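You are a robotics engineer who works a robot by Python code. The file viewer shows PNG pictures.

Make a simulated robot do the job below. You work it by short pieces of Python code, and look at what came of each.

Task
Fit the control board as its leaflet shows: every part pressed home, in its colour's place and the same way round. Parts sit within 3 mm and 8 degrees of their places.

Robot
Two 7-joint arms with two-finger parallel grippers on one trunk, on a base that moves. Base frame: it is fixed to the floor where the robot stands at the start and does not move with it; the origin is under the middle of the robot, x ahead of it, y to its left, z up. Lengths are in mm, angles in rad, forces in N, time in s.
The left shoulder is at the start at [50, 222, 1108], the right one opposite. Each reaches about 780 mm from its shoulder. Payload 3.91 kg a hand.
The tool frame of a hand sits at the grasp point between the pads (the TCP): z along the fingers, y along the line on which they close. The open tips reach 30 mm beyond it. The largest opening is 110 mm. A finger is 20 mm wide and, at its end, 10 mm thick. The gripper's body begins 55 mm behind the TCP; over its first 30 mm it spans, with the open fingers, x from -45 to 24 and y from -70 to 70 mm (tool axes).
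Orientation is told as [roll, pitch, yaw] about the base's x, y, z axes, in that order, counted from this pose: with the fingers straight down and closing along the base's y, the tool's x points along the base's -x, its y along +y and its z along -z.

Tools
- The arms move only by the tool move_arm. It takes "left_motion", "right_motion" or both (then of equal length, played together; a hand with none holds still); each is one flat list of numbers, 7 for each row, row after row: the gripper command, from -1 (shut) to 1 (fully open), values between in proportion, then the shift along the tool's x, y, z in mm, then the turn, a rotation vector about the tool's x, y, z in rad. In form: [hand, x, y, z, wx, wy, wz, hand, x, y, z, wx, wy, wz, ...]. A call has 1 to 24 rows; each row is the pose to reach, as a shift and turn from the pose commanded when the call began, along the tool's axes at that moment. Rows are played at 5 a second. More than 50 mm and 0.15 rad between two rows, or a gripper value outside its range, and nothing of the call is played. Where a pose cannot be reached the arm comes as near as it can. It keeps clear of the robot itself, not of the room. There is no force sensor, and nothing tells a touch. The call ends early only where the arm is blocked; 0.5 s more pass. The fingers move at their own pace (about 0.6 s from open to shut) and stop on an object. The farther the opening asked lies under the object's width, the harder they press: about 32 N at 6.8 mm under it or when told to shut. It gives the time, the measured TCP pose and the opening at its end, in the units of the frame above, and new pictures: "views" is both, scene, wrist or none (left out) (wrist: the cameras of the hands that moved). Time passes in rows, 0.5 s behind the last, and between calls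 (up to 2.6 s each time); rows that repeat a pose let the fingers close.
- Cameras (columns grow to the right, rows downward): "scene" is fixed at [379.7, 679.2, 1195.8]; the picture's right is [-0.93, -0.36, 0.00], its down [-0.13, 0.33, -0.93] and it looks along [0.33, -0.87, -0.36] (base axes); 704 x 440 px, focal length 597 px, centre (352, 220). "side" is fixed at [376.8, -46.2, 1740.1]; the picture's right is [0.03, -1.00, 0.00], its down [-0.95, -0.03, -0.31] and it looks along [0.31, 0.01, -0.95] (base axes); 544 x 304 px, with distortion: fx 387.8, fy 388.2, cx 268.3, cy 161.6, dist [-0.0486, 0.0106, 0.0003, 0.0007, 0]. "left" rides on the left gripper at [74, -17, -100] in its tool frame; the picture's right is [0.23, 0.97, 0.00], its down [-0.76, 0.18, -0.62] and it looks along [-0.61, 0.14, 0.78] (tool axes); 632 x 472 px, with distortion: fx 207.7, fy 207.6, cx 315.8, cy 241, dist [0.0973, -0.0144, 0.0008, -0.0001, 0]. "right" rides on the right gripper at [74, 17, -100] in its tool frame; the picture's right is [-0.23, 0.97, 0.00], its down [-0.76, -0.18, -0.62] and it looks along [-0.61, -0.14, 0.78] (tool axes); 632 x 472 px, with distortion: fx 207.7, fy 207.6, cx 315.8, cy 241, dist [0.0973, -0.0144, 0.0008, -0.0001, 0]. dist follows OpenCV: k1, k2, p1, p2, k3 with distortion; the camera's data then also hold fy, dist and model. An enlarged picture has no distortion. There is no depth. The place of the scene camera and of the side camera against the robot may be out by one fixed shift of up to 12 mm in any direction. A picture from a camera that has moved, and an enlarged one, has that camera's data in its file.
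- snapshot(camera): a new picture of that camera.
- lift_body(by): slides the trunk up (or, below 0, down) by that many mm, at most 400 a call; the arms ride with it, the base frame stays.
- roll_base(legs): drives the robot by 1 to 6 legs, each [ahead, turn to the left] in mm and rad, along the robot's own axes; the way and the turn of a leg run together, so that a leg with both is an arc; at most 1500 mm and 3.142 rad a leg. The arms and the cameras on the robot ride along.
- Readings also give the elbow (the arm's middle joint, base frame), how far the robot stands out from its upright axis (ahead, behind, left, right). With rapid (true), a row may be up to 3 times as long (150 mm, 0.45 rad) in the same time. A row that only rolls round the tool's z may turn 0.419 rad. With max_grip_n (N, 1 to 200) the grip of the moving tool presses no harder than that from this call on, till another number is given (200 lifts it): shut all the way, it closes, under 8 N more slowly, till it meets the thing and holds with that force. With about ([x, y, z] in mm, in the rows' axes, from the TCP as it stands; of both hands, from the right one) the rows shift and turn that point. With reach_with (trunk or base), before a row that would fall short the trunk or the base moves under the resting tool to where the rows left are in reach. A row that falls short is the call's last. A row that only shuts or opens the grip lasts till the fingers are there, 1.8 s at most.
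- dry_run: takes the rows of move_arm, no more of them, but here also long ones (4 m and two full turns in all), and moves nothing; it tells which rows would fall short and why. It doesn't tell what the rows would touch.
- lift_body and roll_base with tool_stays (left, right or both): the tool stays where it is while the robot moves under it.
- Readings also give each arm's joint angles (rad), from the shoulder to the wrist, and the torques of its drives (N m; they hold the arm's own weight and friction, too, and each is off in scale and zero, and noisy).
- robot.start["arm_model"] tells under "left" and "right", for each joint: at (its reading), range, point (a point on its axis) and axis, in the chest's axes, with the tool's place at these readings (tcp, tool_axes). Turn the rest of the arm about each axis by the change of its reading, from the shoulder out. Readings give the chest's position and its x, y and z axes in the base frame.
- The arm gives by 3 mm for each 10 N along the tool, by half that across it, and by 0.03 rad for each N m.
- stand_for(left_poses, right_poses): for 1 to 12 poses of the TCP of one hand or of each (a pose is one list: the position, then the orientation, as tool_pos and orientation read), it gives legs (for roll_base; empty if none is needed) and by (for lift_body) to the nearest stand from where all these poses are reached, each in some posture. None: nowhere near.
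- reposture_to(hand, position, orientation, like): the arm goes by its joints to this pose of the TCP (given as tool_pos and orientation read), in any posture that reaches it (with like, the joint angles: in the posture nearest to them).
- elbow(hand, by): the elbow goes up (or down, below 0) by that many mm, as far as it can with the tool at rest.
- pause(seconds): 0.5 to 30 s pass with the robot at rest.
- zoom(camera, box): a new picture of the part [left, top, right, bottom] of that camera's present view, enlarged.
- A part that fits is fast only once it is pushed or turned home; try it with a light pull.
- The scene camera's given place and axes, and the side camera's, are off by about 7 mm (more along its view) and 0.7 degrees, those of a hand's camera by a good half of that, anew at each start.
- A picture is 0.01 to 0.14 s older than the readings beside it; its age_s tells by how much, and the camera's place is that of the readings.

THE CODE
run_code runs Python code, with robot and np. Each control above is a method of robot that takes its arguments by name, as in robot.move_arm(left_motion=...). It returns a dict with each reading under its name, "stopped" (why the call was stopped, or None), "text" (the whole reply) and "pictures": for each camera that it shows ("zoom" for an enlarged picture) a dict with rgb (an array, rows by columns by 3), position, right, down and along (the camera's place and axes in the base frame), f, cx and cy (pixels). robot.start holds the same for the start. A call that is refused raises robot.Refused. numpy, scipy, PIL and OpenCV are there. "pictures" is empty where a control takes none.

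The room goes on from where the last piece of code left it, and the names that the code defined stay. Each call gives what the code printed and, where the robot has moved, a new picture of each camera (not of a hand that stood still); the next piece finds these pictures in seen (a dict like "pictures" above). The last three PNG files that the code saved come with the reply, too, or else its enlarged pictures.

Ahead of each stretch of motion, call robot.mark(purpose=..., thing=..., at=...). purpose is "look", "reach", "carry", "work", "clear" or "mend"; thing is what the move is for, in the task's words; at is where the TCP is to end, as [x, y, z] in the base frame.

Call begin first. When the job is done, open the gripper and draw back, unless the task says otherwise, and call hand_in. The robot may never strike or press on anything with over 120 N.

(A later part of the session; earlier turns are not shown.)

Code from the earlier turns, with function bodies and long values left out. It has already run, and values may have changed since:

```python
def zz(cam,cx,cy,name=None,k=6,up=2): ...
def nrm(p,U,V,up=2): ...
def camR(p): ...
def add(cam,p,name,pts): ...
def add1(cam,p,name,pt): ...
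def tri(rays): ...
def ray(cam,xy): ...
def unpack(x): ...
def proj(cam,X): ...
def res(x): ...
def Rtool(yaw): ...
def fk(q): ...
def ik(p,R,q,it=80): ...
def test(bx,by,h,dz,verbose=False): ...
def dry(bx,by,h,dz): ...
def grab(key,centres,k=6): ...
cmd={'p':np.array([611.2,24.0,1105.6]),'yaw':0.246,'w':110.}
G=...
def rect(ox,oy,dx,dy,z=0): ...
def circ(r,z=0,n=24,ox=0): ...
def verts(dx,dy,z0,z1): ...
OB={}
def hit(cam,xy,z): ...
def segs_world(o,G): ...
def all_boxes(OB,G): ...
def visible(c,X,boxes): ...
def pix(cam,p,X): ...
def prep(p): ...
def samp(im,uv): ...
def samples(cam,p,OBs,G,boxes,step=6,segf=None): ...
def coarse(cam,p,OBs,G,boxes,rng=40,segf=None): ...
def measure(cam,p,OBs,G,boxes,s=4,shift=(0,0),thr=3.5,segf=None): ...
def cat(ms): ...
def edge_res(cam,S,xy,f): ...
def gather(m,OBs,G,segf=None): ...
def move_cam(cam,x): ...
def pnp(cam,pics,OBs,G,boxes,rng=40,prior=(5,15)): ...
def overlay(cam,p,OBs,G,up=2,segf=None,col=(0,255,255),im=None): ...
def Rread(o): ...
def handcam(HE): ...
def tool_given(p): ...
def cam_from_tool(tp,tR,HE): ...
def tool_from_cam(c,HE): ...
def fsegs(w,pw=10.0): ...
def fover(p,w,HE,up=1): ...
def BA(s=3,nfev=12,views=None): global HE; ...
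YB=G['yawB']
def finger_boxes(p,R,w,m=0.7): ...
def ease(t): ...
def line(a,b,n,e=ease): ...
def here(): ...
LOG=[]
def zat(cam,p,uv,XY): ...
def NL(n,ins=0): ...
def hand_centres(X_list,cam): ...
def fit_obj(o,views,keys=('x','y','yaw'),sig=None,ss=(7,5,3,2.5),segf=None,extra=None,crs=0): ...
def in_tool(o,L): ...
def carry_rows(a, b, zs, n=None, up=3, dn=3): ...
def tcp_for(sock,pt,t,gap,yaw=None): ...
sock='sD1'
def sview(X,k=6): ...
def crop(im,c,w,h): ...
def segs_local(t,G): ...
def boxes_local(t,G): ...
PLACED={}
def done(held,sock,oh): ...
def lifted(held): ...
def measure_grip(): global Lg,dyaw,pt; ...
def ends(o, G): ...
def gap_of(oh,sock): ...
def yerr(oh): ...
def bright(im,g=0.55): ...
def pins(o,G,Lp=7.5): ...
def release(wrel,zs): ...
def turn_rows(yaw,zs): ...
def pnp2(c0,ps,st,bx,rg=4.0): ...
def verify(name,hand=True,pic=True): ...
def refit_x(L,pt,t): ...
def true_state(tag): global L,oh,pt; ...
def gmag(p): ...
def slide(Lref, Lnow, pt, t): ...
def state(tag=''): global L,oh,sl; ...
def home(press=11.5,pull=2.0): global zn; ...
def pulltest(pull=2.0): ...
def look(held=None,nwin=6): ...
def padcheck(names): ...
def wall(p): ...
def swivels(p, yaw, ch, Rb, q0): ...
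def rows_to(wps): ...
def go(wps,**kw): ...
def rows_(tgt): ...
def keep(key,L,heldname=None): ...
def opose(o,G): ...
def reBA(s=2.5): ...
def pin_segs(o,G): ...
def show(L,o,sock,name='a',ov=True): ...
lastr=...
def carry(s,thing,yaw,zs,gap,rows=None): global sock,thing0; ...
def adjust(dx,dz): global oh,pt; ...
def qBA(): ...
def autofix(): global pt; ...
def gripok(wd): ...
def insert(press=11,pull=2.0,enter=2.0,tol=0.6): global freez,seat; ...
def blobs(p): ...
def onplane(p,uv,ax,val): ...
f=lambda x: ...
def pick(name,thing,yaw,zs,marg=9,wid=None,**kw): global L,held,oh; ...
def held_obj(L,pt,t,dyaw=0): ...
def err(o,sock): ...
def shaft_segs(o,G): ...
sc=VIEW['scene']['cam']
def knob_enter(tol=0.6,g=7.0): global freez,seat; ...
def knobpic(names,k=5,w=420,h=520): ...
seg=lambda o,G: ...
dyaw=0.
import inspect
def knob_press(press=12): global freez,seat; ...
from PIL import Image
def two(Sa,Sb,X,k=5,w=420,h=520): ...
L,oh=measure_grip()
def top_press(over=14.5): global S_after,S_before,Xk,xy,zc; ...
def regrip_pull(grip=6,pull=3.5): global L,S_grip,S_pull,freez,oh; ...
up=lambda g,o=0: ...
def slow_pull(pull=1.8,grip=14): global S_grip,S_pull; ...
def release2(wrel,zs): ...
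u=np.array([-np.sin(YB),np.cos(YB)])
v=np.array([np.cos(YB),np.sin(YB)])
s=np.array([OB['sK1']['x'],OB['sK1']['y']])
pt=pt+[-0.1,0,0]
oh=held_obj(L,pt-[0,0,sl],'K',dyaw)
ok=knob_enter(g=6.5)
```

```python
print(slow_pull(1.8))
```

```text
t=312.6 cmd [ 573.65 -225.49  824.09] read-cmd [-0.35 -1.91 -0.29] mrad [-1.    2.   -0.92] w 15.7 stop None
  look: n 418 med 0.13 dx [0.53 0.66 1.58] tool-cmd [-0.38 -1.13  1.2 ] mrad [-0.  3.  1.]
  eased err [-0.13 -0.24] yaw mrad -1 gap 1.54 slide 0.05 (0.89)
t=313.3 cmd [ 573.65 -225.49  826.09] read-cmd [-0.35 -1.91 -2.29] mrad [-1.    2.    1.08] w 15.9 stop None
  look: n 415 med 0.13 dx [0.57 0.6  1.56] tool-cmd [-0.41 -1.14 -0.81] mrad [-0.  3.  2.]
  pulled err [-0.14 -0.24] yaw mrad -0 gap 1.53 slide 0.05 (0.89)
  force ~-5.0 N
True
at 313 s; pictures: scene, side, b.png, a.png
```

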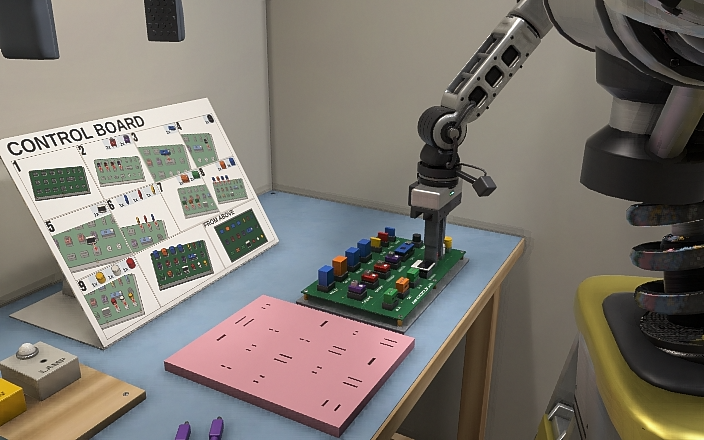

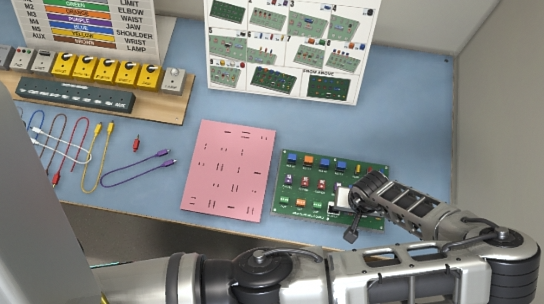

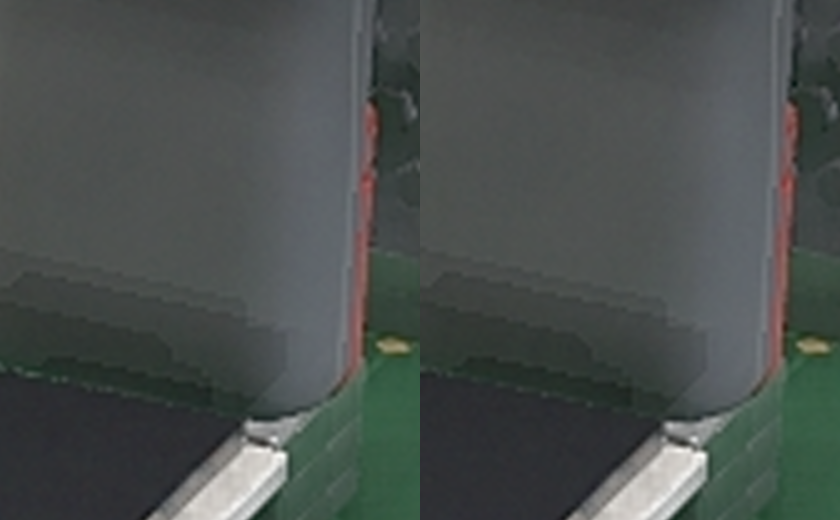

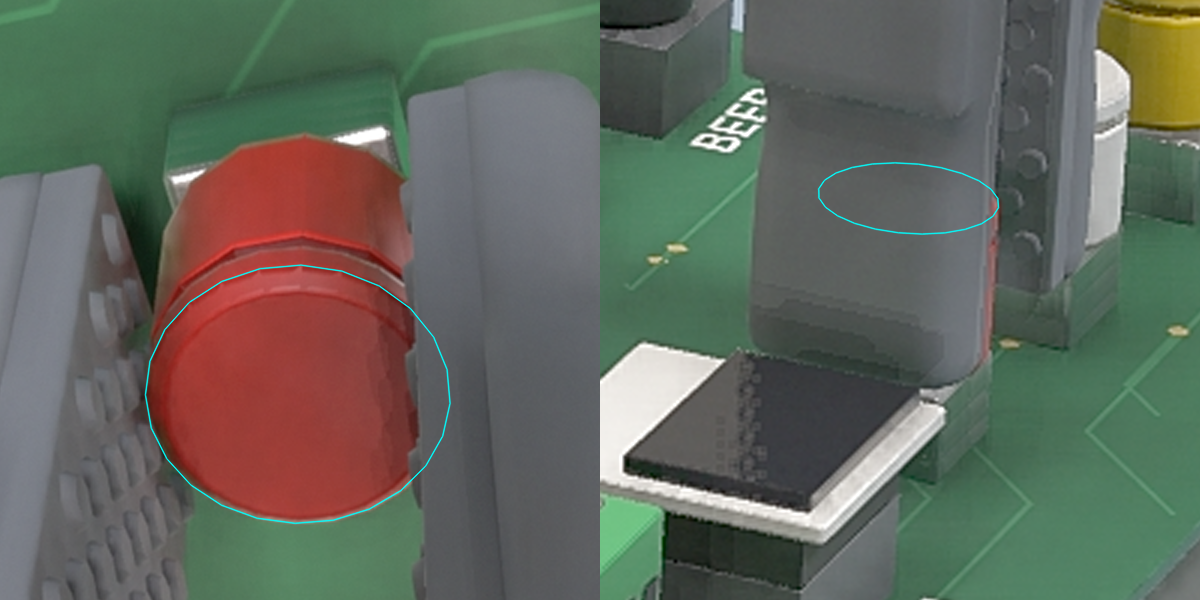

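```python
release2(23,856)
ims=knobpic(['sK1','sK2','sK3'])[::2];Image.fromarray(np.hstack([np.array(i) for i in ims])).save('a.png')
for i,l in list(enumerate(LOG))[:81]:
    print(i,l[0].round(1),'read z %.1f'%l[2][2],'read-cmd',(l[2]-l[0]).round(1),'w',l[4])
```

```text
t=314.8 cmd [ 573.65 -225.49  856.  ] read-cmd [-1.75 -1.01 -0.9 ] mrad [-2.    0.   -0.92] w 22.9 stop None
0 [684.6 108.3 842. ] read z 843.5 read-cmd [-0.9 -0.4  1.5] w 26.2
1 [686.2 107.7 804.6] read z 804.9 read-cmd [ 1.9 -0.1  0.4] w 15.5
2 [653.1 -72.5 830.9] read z 831.1 read-cmd [-0.1  0.1  0.2] w 15.4
3 [654.2 -72.5 827.1] read z 826.7 read-cmd [-0.6 -0.4 -0.4] w 15.4
4 [654.1 -72.6 813. ] read z 819.6 read-cmd [-0.6  0.9  6.6] w 15.4
5 [654.1 -72.6 808.5] read z 819.5 read-cmd [-0.6  0.9 11. ] w 15.4
6 [654.1 -72.6 821.5] read z 819.6 read-cmd [-0.4  0.9 -1.9] w 15.4
7 [628.6  65.6 806. ] read z 806.4 read-cmd [-0.7 -0.7  0.4] w 15.6
8 [ 646.5 -114.   829.3] read z 828.7 read-cmd [-1.1  0.6 -0.6] w 15.6
9 [ 646.7 -114.   823. ] read z 827.1 read-cmd [-0.1 -0.6  4.1] w 15.6
10 [ 646.7 -114.   824.5] read z 820.9 read-cmd [-0.8 -0.6 -3.6] w 15.6
11 [ 646.7 -114.   846. ] read z 846.7 read-cmd [-1.5 -0.7  0.7] w 25.0
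12 [572.4  23.3 806.5] read z 805.8 read-cmd [ 0.1 -0.1 -0.7] w 15.7
13 [ 641.3 -155.6  832.1] read z 832.2 read-cmd [1.  1.1 0.1] w 15.7
14 [ 640.  -155.2  828.8] read z 830.7 read-cmd [ 0.6 -0.5  1.9] w 15.7
15 [ 640.4 -155.3  822.4] read z 825.4 read-cmd [-0.   0.5  3. ] w 15.7
16 [ 640.4 -155.3  823.4] read z 821.0 read-cmd [ 1.3 -0.4 -2.4] w 15.7
17 [ 640.4 -155.3  846. ] read z 845.8 read-cmd [ 1.2  0.8 -0.2] w 24.5
18 [586.4 122.2 806.5] read z 807.1 read-cmd [0.9 0.9 0.6] w 15.6
19 [ 634.6 -197.1  832. ] read z 830.7 read-cmd [-0.1  0.7 -1.3] w 15.6
20 [ 633.7 -196.9  831.2] read z 832.1 read-cmd [-0.1 -1.2  0.9] w 15.6
21 [ 633.3 -196.8  823.4] read z 825.1 read-cmd [-0.1  0.8  1.7] w 15.6
22 [ 633.3 -196.8  824.4] read z 821.9 read-cmd [ 0.9  0.3 -2.5] w 15.6
23 [ 633.3 -196.8  848. ] read z 848.5 read-cmd [2.2 1.9 0.5] w 24.7
24 [ 633.9 -197.1  821.4] read z 822.2 read-cmd [0.4 1.7 0.8] w 15.2
25 [ 633.9 -197.1  807.6] read z 820.9 read-cmd [ 1.  -0.1 13.3] w 15.2
26 [ 633.9 -197.1  822.3] read z 821.1 read-cmd [ 1.2 -0.2 -1.2] w 15.2
27 [ 633.9 -197.1  848. ] read z 848.4 read-cmd [0.8 0.5 0.4] w 25.3
28 [777.2  44.7 806.1] read z 805.8 read-cmd [ 0.3  0.6 -0.3] w 17.5
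29 [ 628.8 -243.2  833.1] read z 859.6 read-cmd [20.  38.  26.5] w 17.5
30 [ 628.4 -243.1  833.1] read z 832.4 read-cmd [ 0.7 -1.3 -0.7] w 17.5
31 [ 627.5 -243.2  831. ] read z 830.6 read-cmd [ 0.5  1.1 -0.4] w 17.5
32 [ 627.9 -243.8  824.6] read z 826.6 read-cmd [1.3 1.2 2. ] w 17.5
33 [ 627.9 -243.8  811.1] read z 820.6 read-cmd [ 0.8 -0.6  9.5] w 17.5
34 [ 627.9 -243.8  823.7] read z 820.8 read-cmd [ 0.7 -0.8 -2.9] w 17.5
35 [ 627.9 -243.8  850. ] read z 852.0 read-cmd [ 0.3 -0.9  2. ] w 28.5
36 [621.8  15.9 806.7] read z 805.4 read-cmd [ 1.1  0.1 -1.3] w 14.6
37 [ 621.  -300.6  832.4] read z 833.1 read-cmd [ 0.7 -0.1  0.7] w 14.6
38 [ 621.6 -299.7  828.5] read z 829.0 read-cmd [-2.1  0.6  0.5] w 14.6
39 [ 621.8 -299.7  823.4] read z 826.0 read-cmd [-0.5 -0.6  2.6] w 14.6
40 [ 621.8 -299.7  810.4] read z 820.9 read-cmd [-1.8 -0.2 10.5] w 14.6
41 [ 621.8 -299.7  822.9] read z 821.1 read-cmd [-1.7 -0.4 -1.8] w 14.6
42 [ 621.8 -299.7  852. ] read z 851.5 read-cmd [-0.2 -1.2 -0.5] w 23.6
43 [592.9 171.4 806.2] read z 806.0 read-cmd [-0.2  0.8 -0.2] w 28.8
44 [ 580.  -185.2  831.9] read z 831.1 read-cmd [-1.7  1.  -0.8] w 28.8
45 [ 580.6 -185.5  824.4] read z 826.8 read-cmd [-1.   0.9  2.4] w 28.8
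46 [ 580.6 -185.5  811.4] read z 822.0 read-cmd [-1.3  1.6 10.6] w 28.8
47 [ 580.6 -185.5  823.9] read z 822.3 read-cmd [-1.2  1.4 -1.6] w 28.8
48 [ 580.6 -185.5  852. ] read z 851.2 read-cmd [-0.1 -1.  -0.8] w 37.6
49 [727.3  51.5 808. ] read z 809.1 read-cmd [-0.6 -0.2  1.1] w 4.9
50 [ 681.4 -247.9  833.8] read z 833.9 read-cmd [-0.5  1.5  0.1] w 4.9
51 [ 680.5 -248.6  832.5] read z 831.4 read-cmd [-0.1 -1.3 -1.1] w 4.8
52 [ 681.4 -246.9  832. ] read z 832.3 read-cmd [-0.9 -0.5  0.3] w 5.0
53 [ 681.5 -246.6  826.4] read z 828.8 read-cmd [-2.4 -1.9  2.4] w 5.0
54 [ 681.5 -246.6  813.4] read z 823.5 read-cmd [-1.4 -0.5 10.1] w 4.7
55 [ 681.5 -246.6  825.9] read z 823.8 read-cmd [-1.4 -0.6 -2.1] w 4.7
56 [ 681.5 -246.6  856. ] read z 856.0 read-cmd [-1.2 -1.5  0. ] w 14.9
57 [741.6 150.6 807.7] read z 808.3 read-cmd [-0.1 -1.5  0.6] w 5.0
58 [ 678.1 -277.   832.8] read z 832.1 read-cmd [-1.4 -0.5 -0.7] w 5.0
59 [ 678.5 -276.9  825.9] read z 829.0 read-cmd [-1.8 -0.1  3.1] w 5.0
60 [ 678.5 -276.9  812.9] read z 824.3 read-cmd [-0.8 -1.2 11.4] w 5.0
61 [ 678.5 -276.9  825.6] read z 824.6 read-cmd [-0.7 -1.4 -1. ] w 5.0
62 [ 678.5 -276.9  856. ] read z 855.5 read-cmd [-0.6  0.5 -0.5] w 15.1
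63 [678.4  59.1 807.7] read z 807.7 read-cmd [-0.5 -1.3  0. ] w 5.0
64 [ 673.7 -306.3  832.6] read z 832.3 read-cmd [ 0.3 -1.  -0.3] w 5.0
65 [ 673.6 -306.7  825.4] read z 828.7 read-cmd [-0.8 -0.7  3.3] w 5.0
66 [ 673.6 -306.7  812.4] read z 822.6 read-cmd [-1.  -0.4 10.2] w 5.0
67 [ 673.6 -306.7  825.1] read z 822.8 read-cmd [-1.  -0.6 -2.3] w 5.0
68 [ 673.6 -306.7  856. ] read z 855.4 read-cmd [-2.4 -1.4 -0.6] w 14.9
69 [671.5   9.4 808. ] read z 807.2 read-cmd [-0.7  0.3 -0.8] w 19.6
70 [ 586.1 -143.3  833.2] read z 833.2 read-cmd [-1.4  0.  -0. ] w 19.6
71 [ 585.8 -143.8  825.9] read z 828.5 read-cmd [-1.   1.7  2.6] w 19.6
72 [ 585.8 -143.8  812.9] read z 822.9 read-cmd [-1.   0.3 10. ] w 19.6
73 [ 585.8 -143.8  825.4] read z 823.1 read-cmd [-0.8  0.1 -2.3] w 19.6
74 [ 585.8 -143.8  856. ] read z 855.0 read-cmd [ 0.2  0.8 -1. ] w 26.9
75 [784.5  94.4 808. ] read z 808.2 read-cmd [ 1.  -1.2  0.2] w 19.9
76 [ 592.  -103.1  834.8] read z 834.3 read-cmd [ 0.8  0.  -0.5] w 19.9
77 [ 590.5 -102.9  831.3] read z 832.4 read-cmd [ 0.4 -0.5  1.1] w 19.9
78 [ 590.4 -101.7  831.6] read z 830.9 read-cmd [ 1.9 -0.2 -0.7] w 19.9
79 [ 590.2 -101.8  827.1] read z 830.0 read-cmd [ 0.6 -0.1  2.9] w 19.9
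80 [ 590.2 -101.8  814.1] read z 823.5 read-cmd [ 1.7 -0.6  9.4] w 19.7
at 315 s; pictures: scene, right, side, a.png
```

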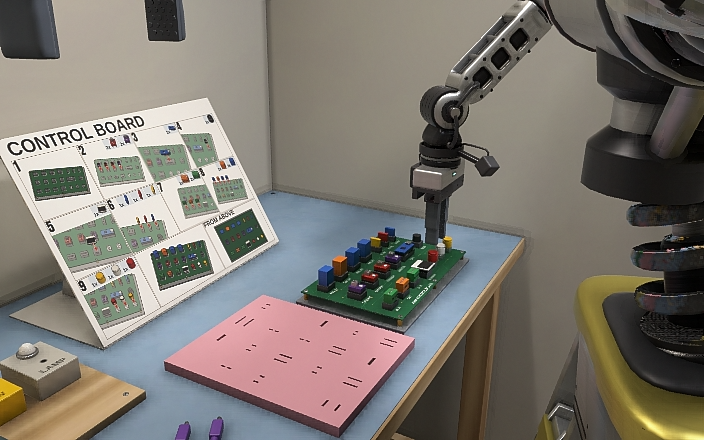

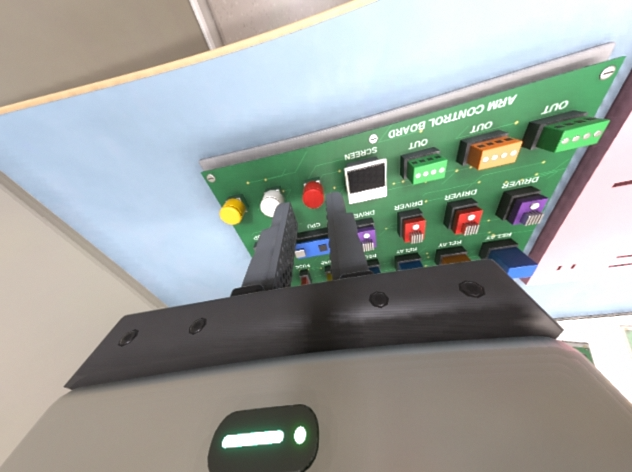

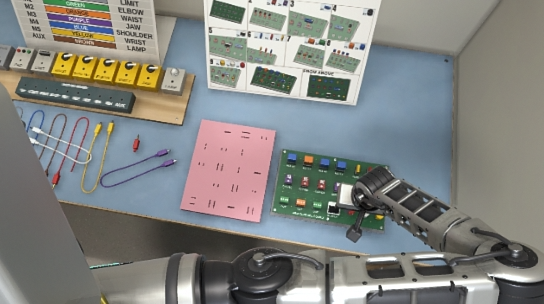

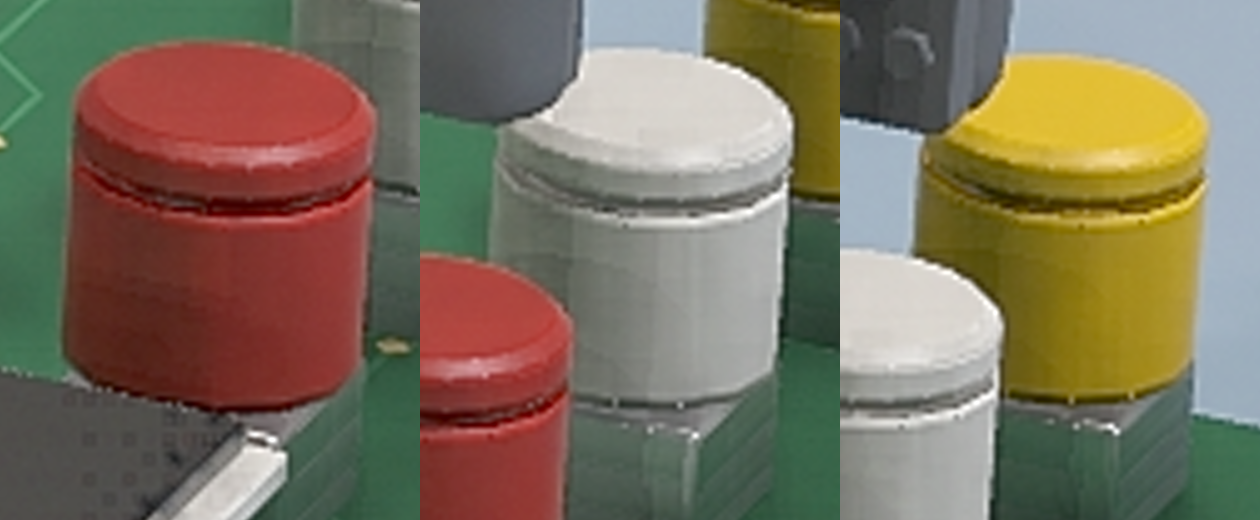

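```python
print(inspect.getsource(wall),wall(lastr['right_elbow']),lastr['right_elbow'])
from PIL import ImageDraw
def seam(n,k=3,w=400,h=340):
    o=PLACED[n];s=OB[o['sock']];X=np.array([s['x'],s['y'],G['zs']+3]);S=sview(X)
    im=crop(overlay(sc,dict(S,rgb=bright(S['rgb'],0.55)),{},G,k),k*pix(sc,S,X),w,h)
    im=Image.fromarray(np.array(im));ImageDraw.Draw(im).text((4,4),n+' '+o['sock'],fill=(255,255,0));return np.array(im)
def sheet(ns,name,per=4,**kw):
    ims=[seam(n,**kw) for n in ns]
    while len(ims)%per: ims.append(np.zeros_like(ims[0]))
    Image.fromarray(np.vstack([np.hstack(ims[i:i+per]) for i in range(0,len(ims),per)])).save(name)
sheet(['pDp1','pDr1','pDr2','pDp2','pCPU','pBZ'],'a.png',per=3,k=4,w=520,h=440)
sheet(['pFy','pFr','pFb','pSC','pOg2','pOo'],'b.png',per=3,k=4,w=520,h=440)
sheet(['pOg1','pRb1','pRo','pRb2','pRb3'],'c.png',per=3,k=3,w=520,h=440)
```

```text
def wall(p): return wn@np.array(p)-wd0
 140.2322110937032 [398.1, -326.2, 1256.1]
at 315 s; pictures: a.png, b.png, c.png
```

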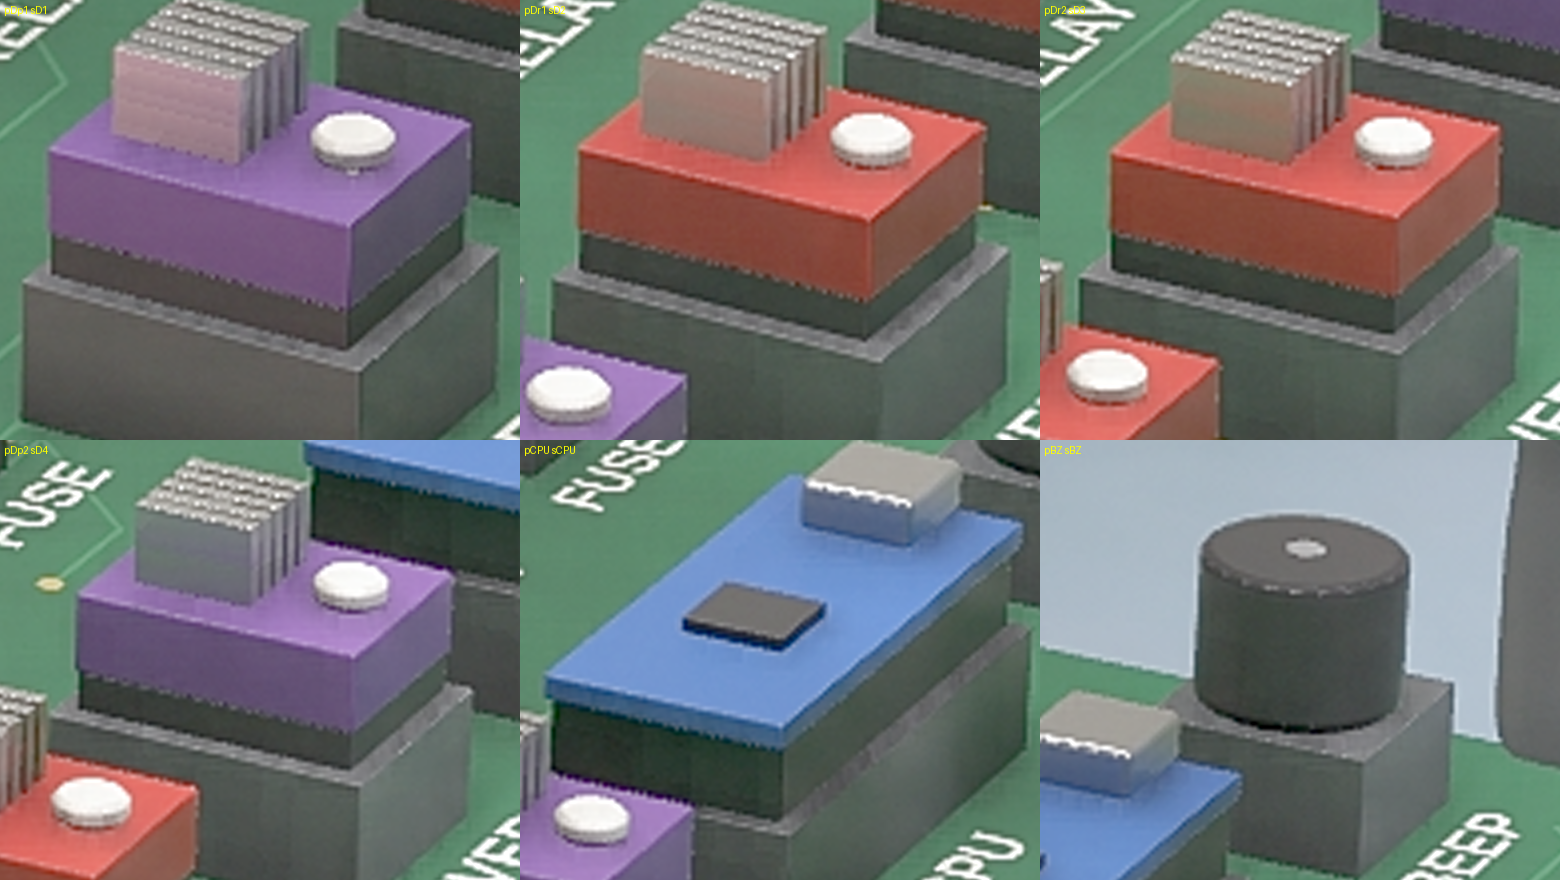

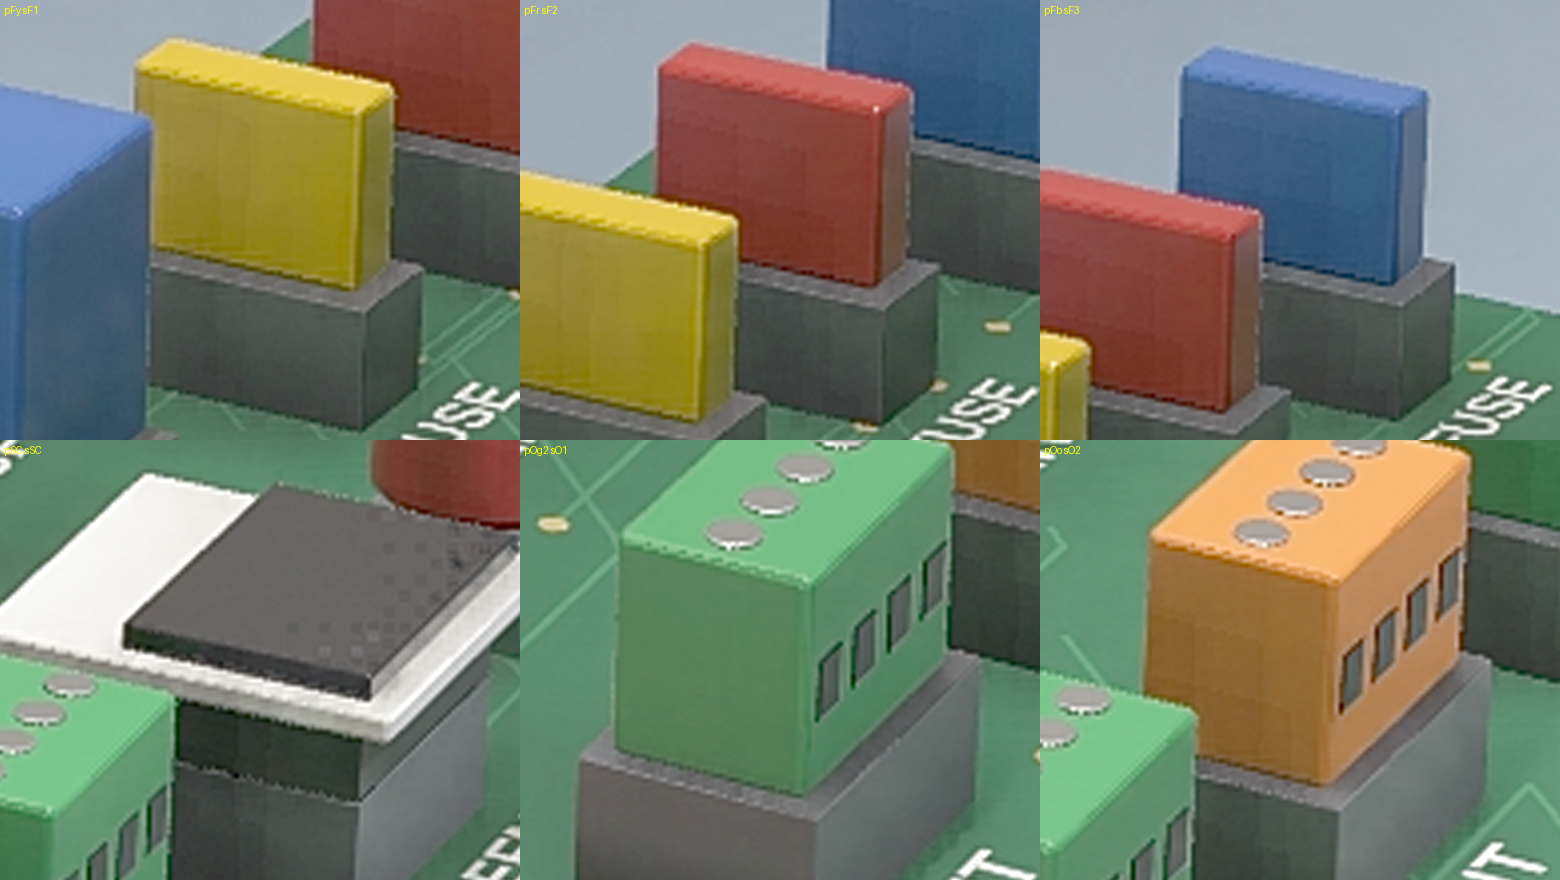

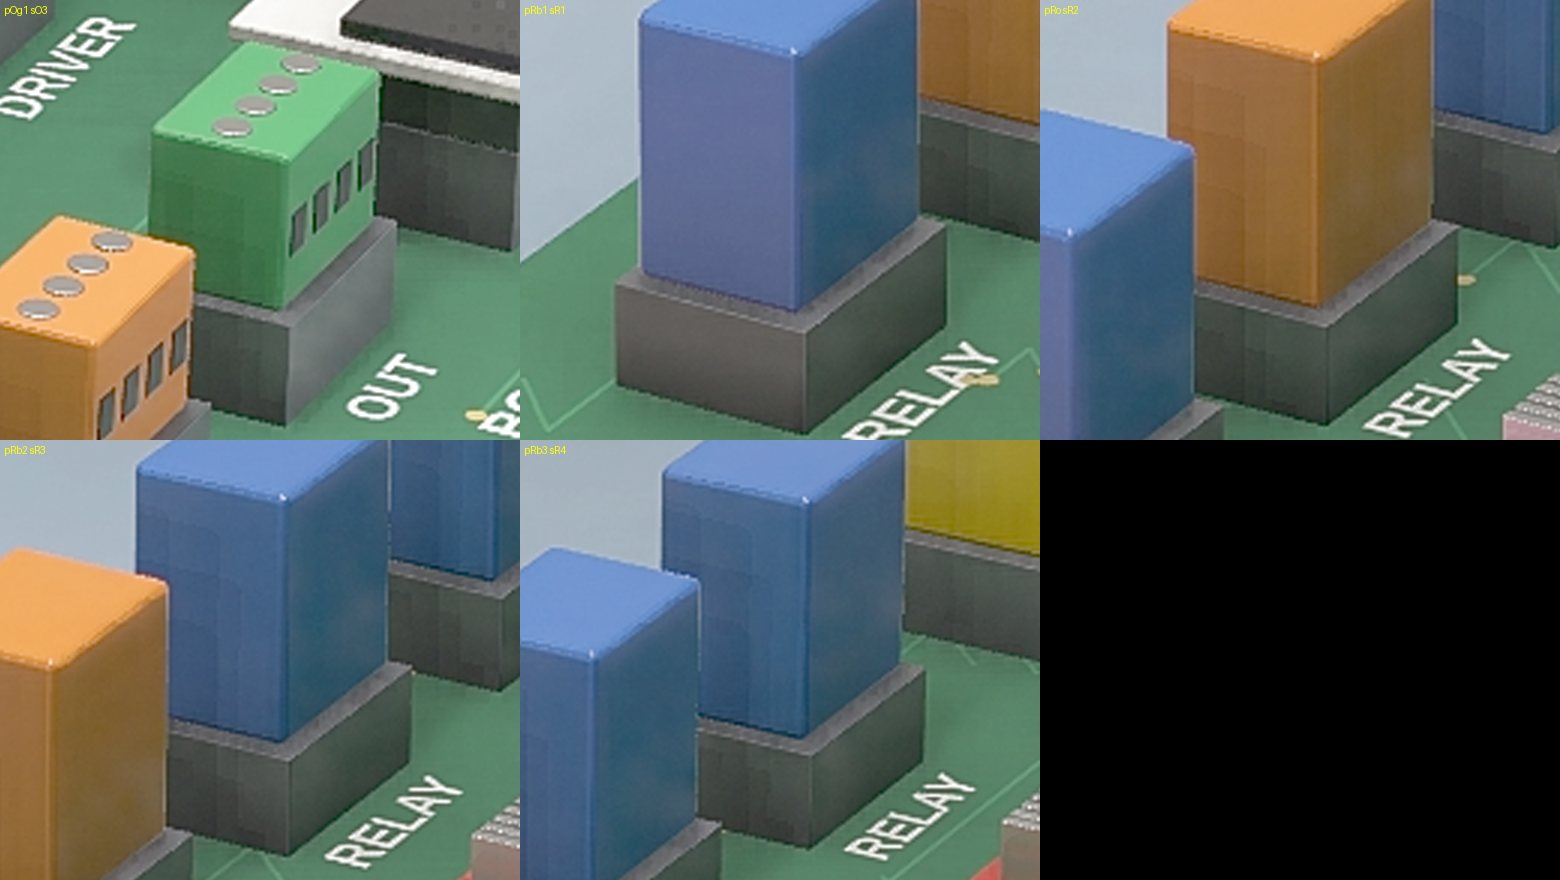

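```python
def Z(cam,box,k=2):
    r=robot.zoom(camera=cam,box=box);a=r['pictures']['zoom']['rgb'];return np.array(Image.fromarray(a).resize((a.shape[1]*k,a.shape[0]*k),Image.LANCZOS))
Image.fromarray(np.vstack([Z('side',[285,62,375,112]),Z('side',[243,62,333,112])])).save('a.png')
Image.fromarray(Z('scene',[175,195,292,268])).save('b.png')
Image.fromarray(Z('scene',[300,215,470,321])).save('c.png')
```

```text
at 315 s; pictures: a.png, b.png, c.png
```

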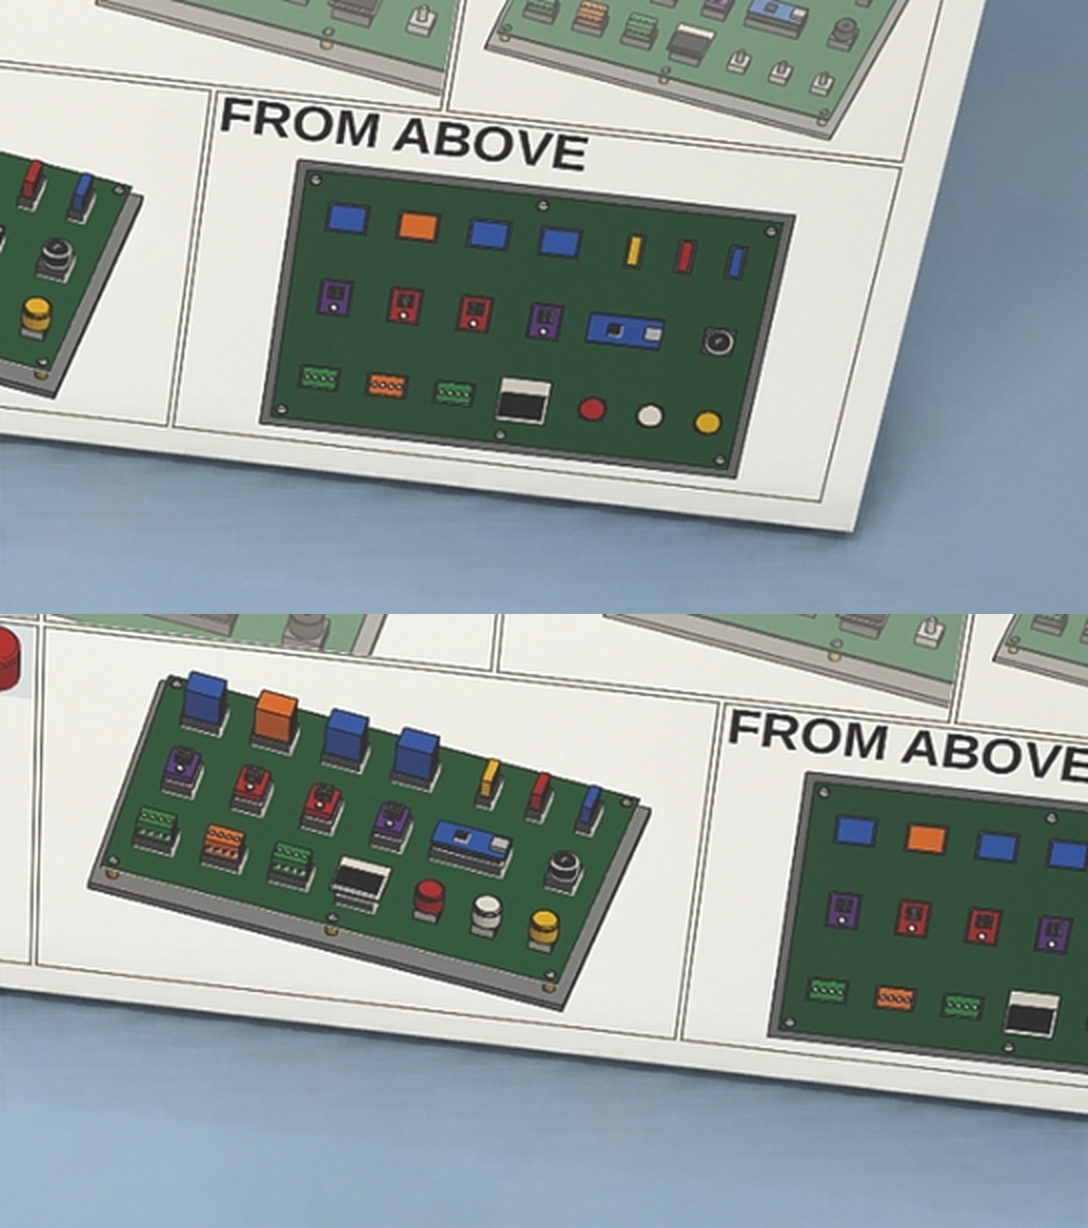

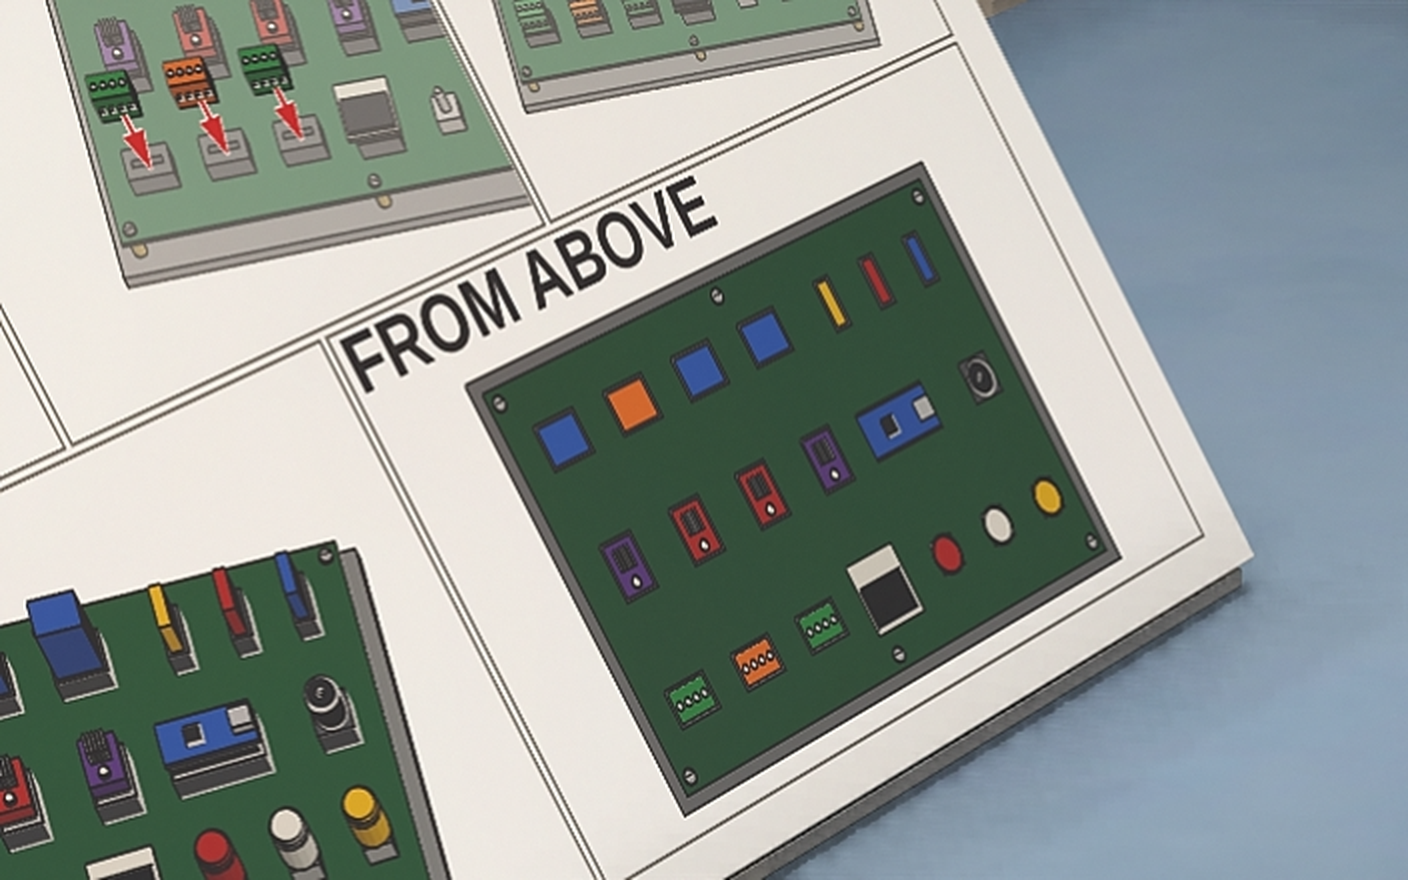

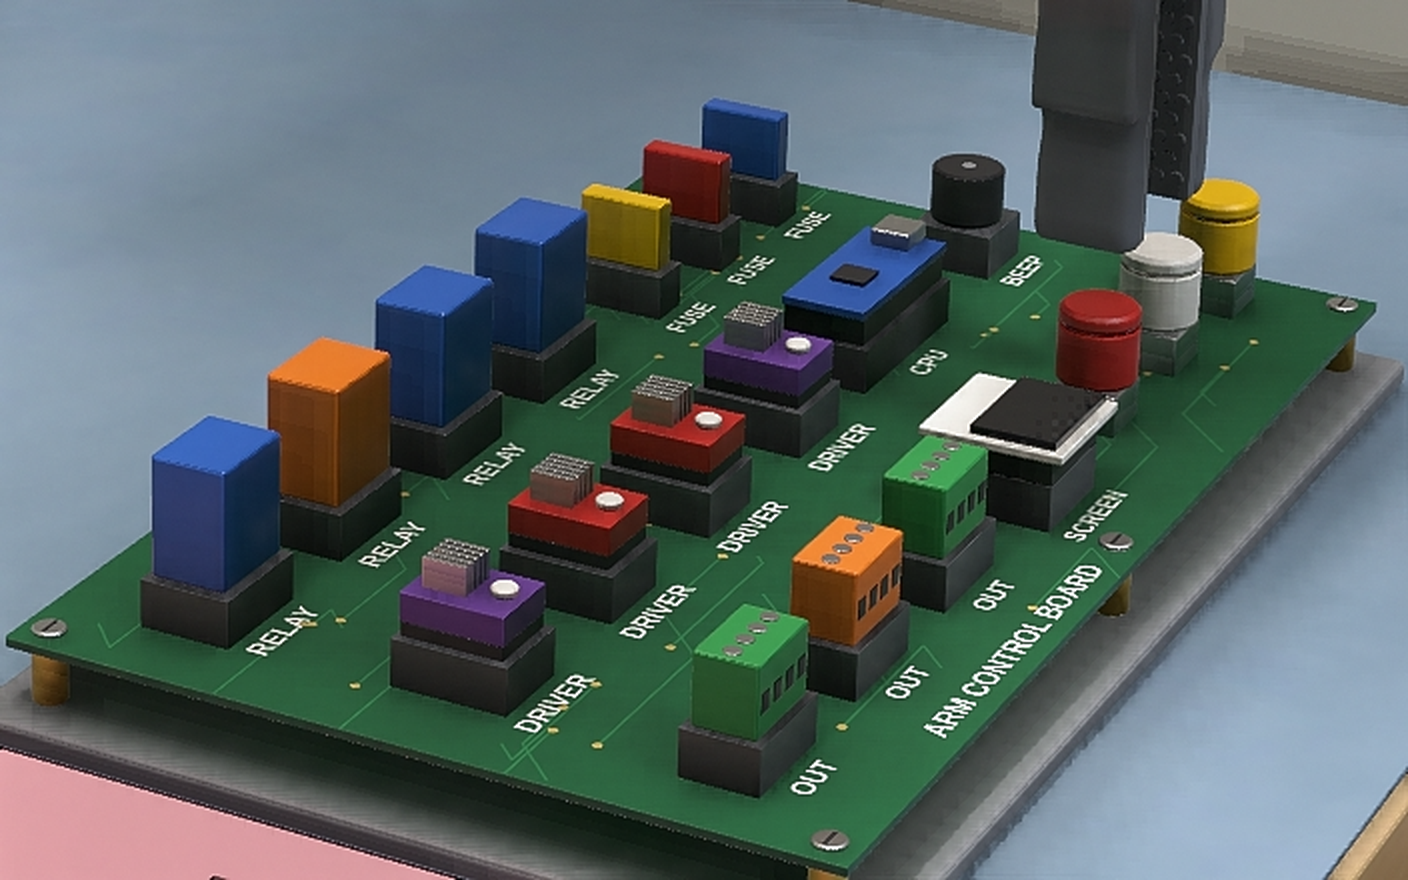

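```python
p0=cmd['p'].copy();yw=cmd['yaw'];end=np.array([545,-150,990.])
w=[]
for s_,wd in zip((0.08,0.25,0.48,0.72,0.91,1.0),(30,55,85,110,110,110)):
    p=p0+(end-p0)*[s_**1.5,s_**1.5,s_];w.append((p,yw,wd))
d=robot.dry_run(right_motion=rows_to(w));print(d['text'][:400])
if 'short' not in d['text'].lower() or 'no row' in d['text'].lower() or 'all rows' in d['text'].lower():
    robot.mark(purpose='clear',thing='control board',at=list(map(float,end)))
    r=go(w,max_grip_n=200);print(wall(r['right_elbow']))
    Image.fromarray(Z('side',[262,135,402,240])).save('a.png')
    Image.fromarray(Z('scene',[300,215,470,321])).save('b.png')
```

```text
right hand would fall short: row 6 (row 6: joint 4 at its end (1 is at the shoulder); short by 15.0 mm and 0.0 rad; the last pose is in reach with the trunk moved by -150.0 mm; with reach_with the robot looks for a place from which the rows are in reach)
at 315 s; pictures: scene, side
```

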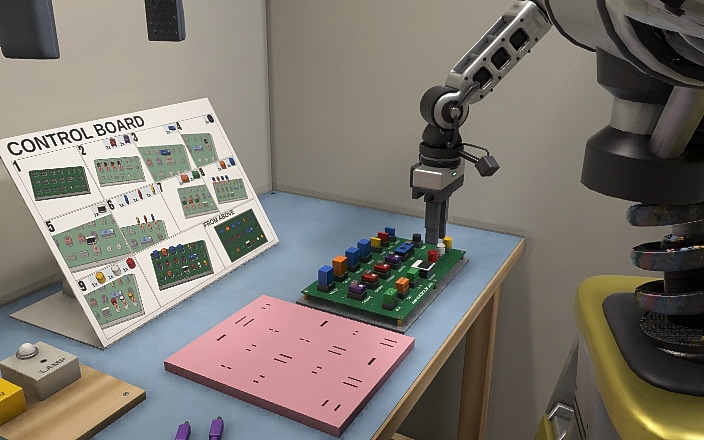

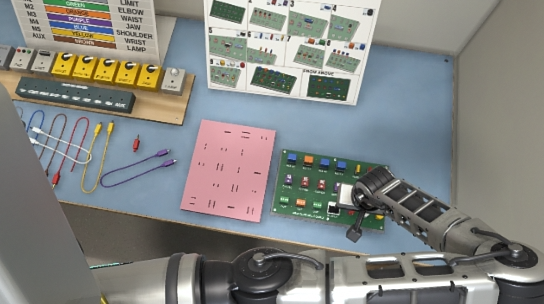

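```python
end=np.array([578,-210,980.])
w=[]
for s_,wd in zip((0.08,0.25,0.48,0.72,0.91,1.0),(30,55,85,110,110,110)):
    p=p0+(end-p0)*[s_**1.5,s_**1.5,s_];w.append((p,yw,wd))
d=robot.dry_run(right_motion=rows_to(w));print(d['text'][:400])
if 'would fall short' not in d['text']:
    robot.mark(purpose='clear',thing='control board',at=list(map(float,end)))
    r=go(w,max_grip_n=200);print(wall(r['right_elbow']))
    Image.fromarray(Z('right',[200,110,460,290])).save('a.png')
    Image.fromarray(Z('scene',[300,215,470,321])).save('b.png')
```

```text
every row is in reach
t=316.6 cmd [ 578. -210.  980.] read-cmd [-2.1 -0.7  0.1] mrad [ 1.    2.   -0.92] w 109.7 stop None
145.67408138964038
at 317 s; pictures: scene, right, side, a.png, b.png
```

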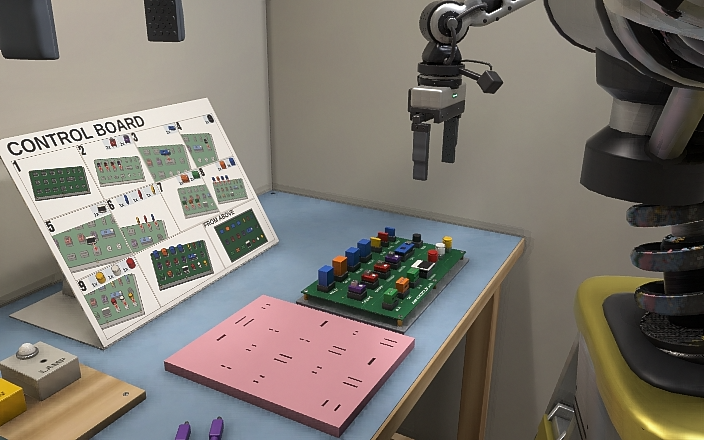

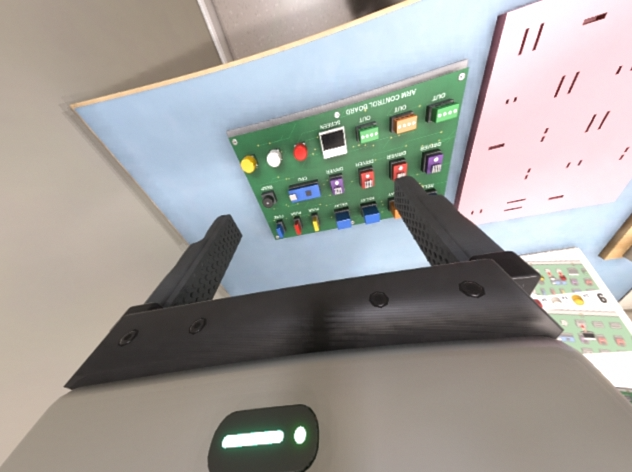

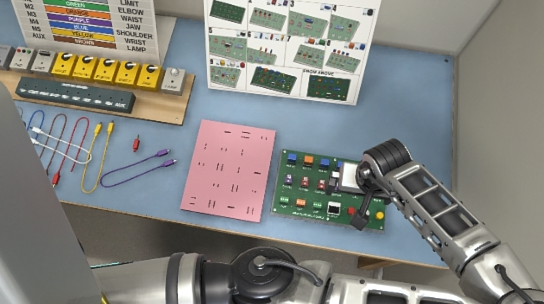

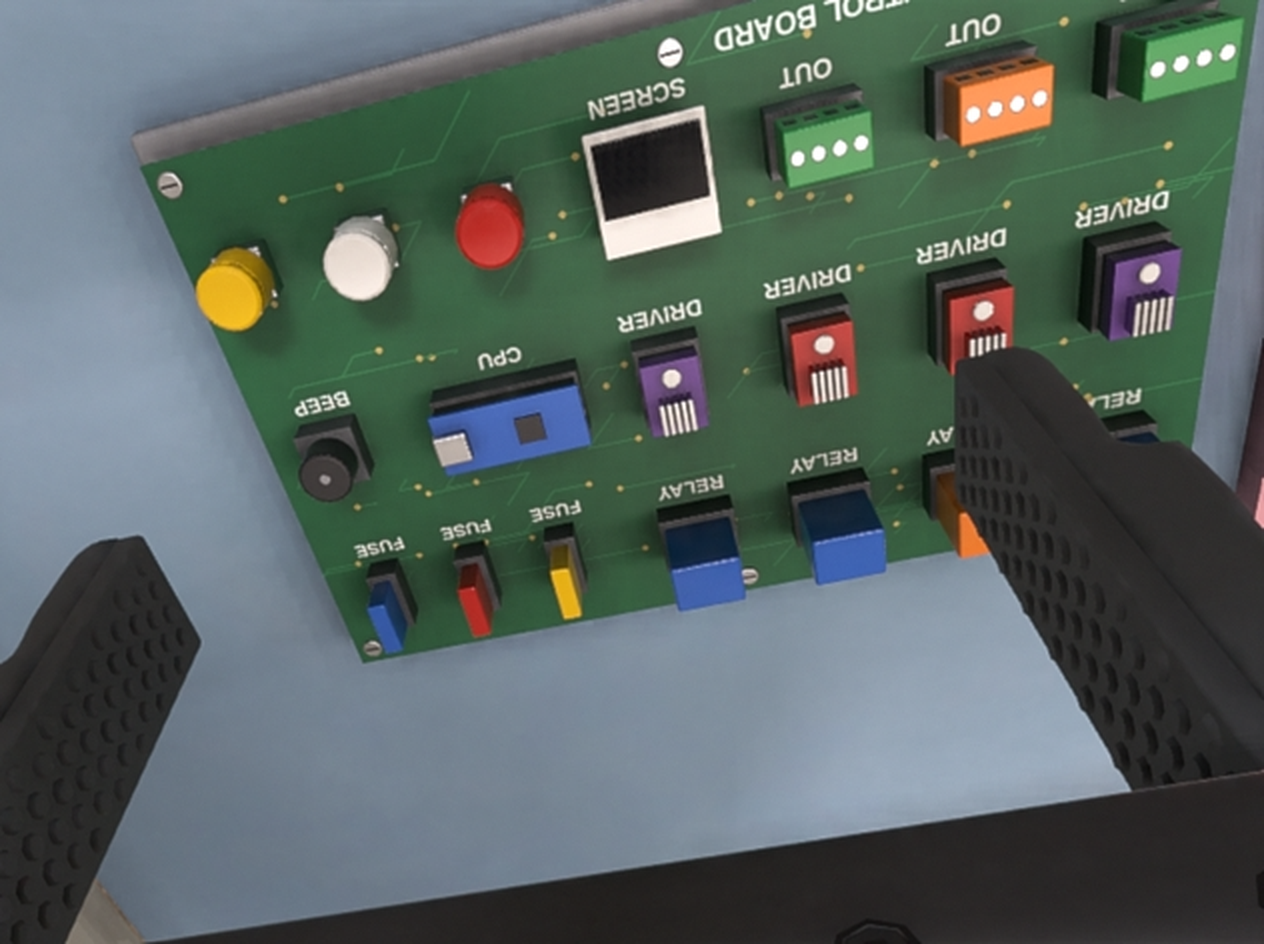

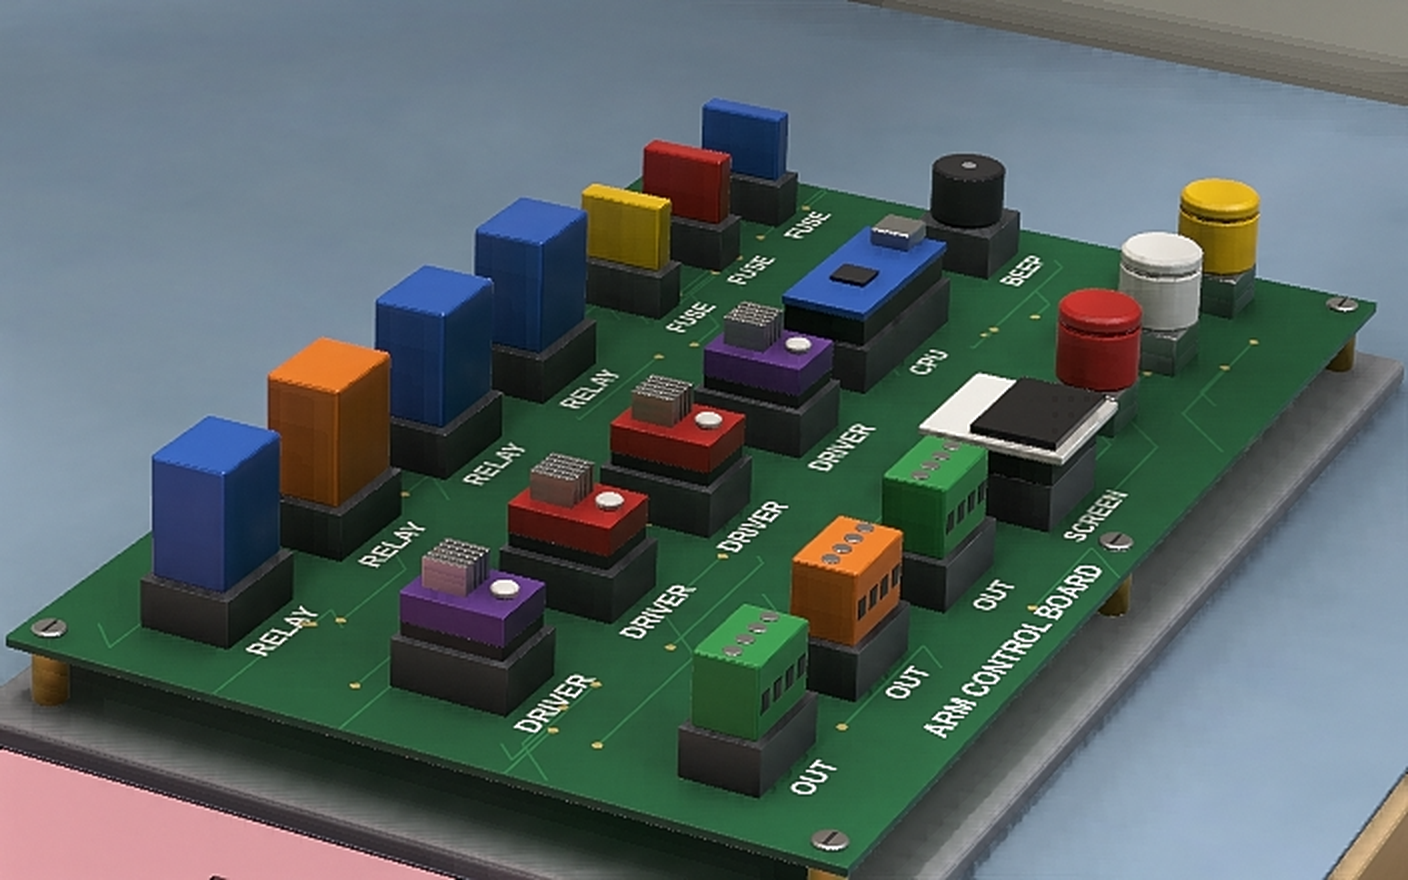

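Request:
hand_in()

```text
Handed in.
```

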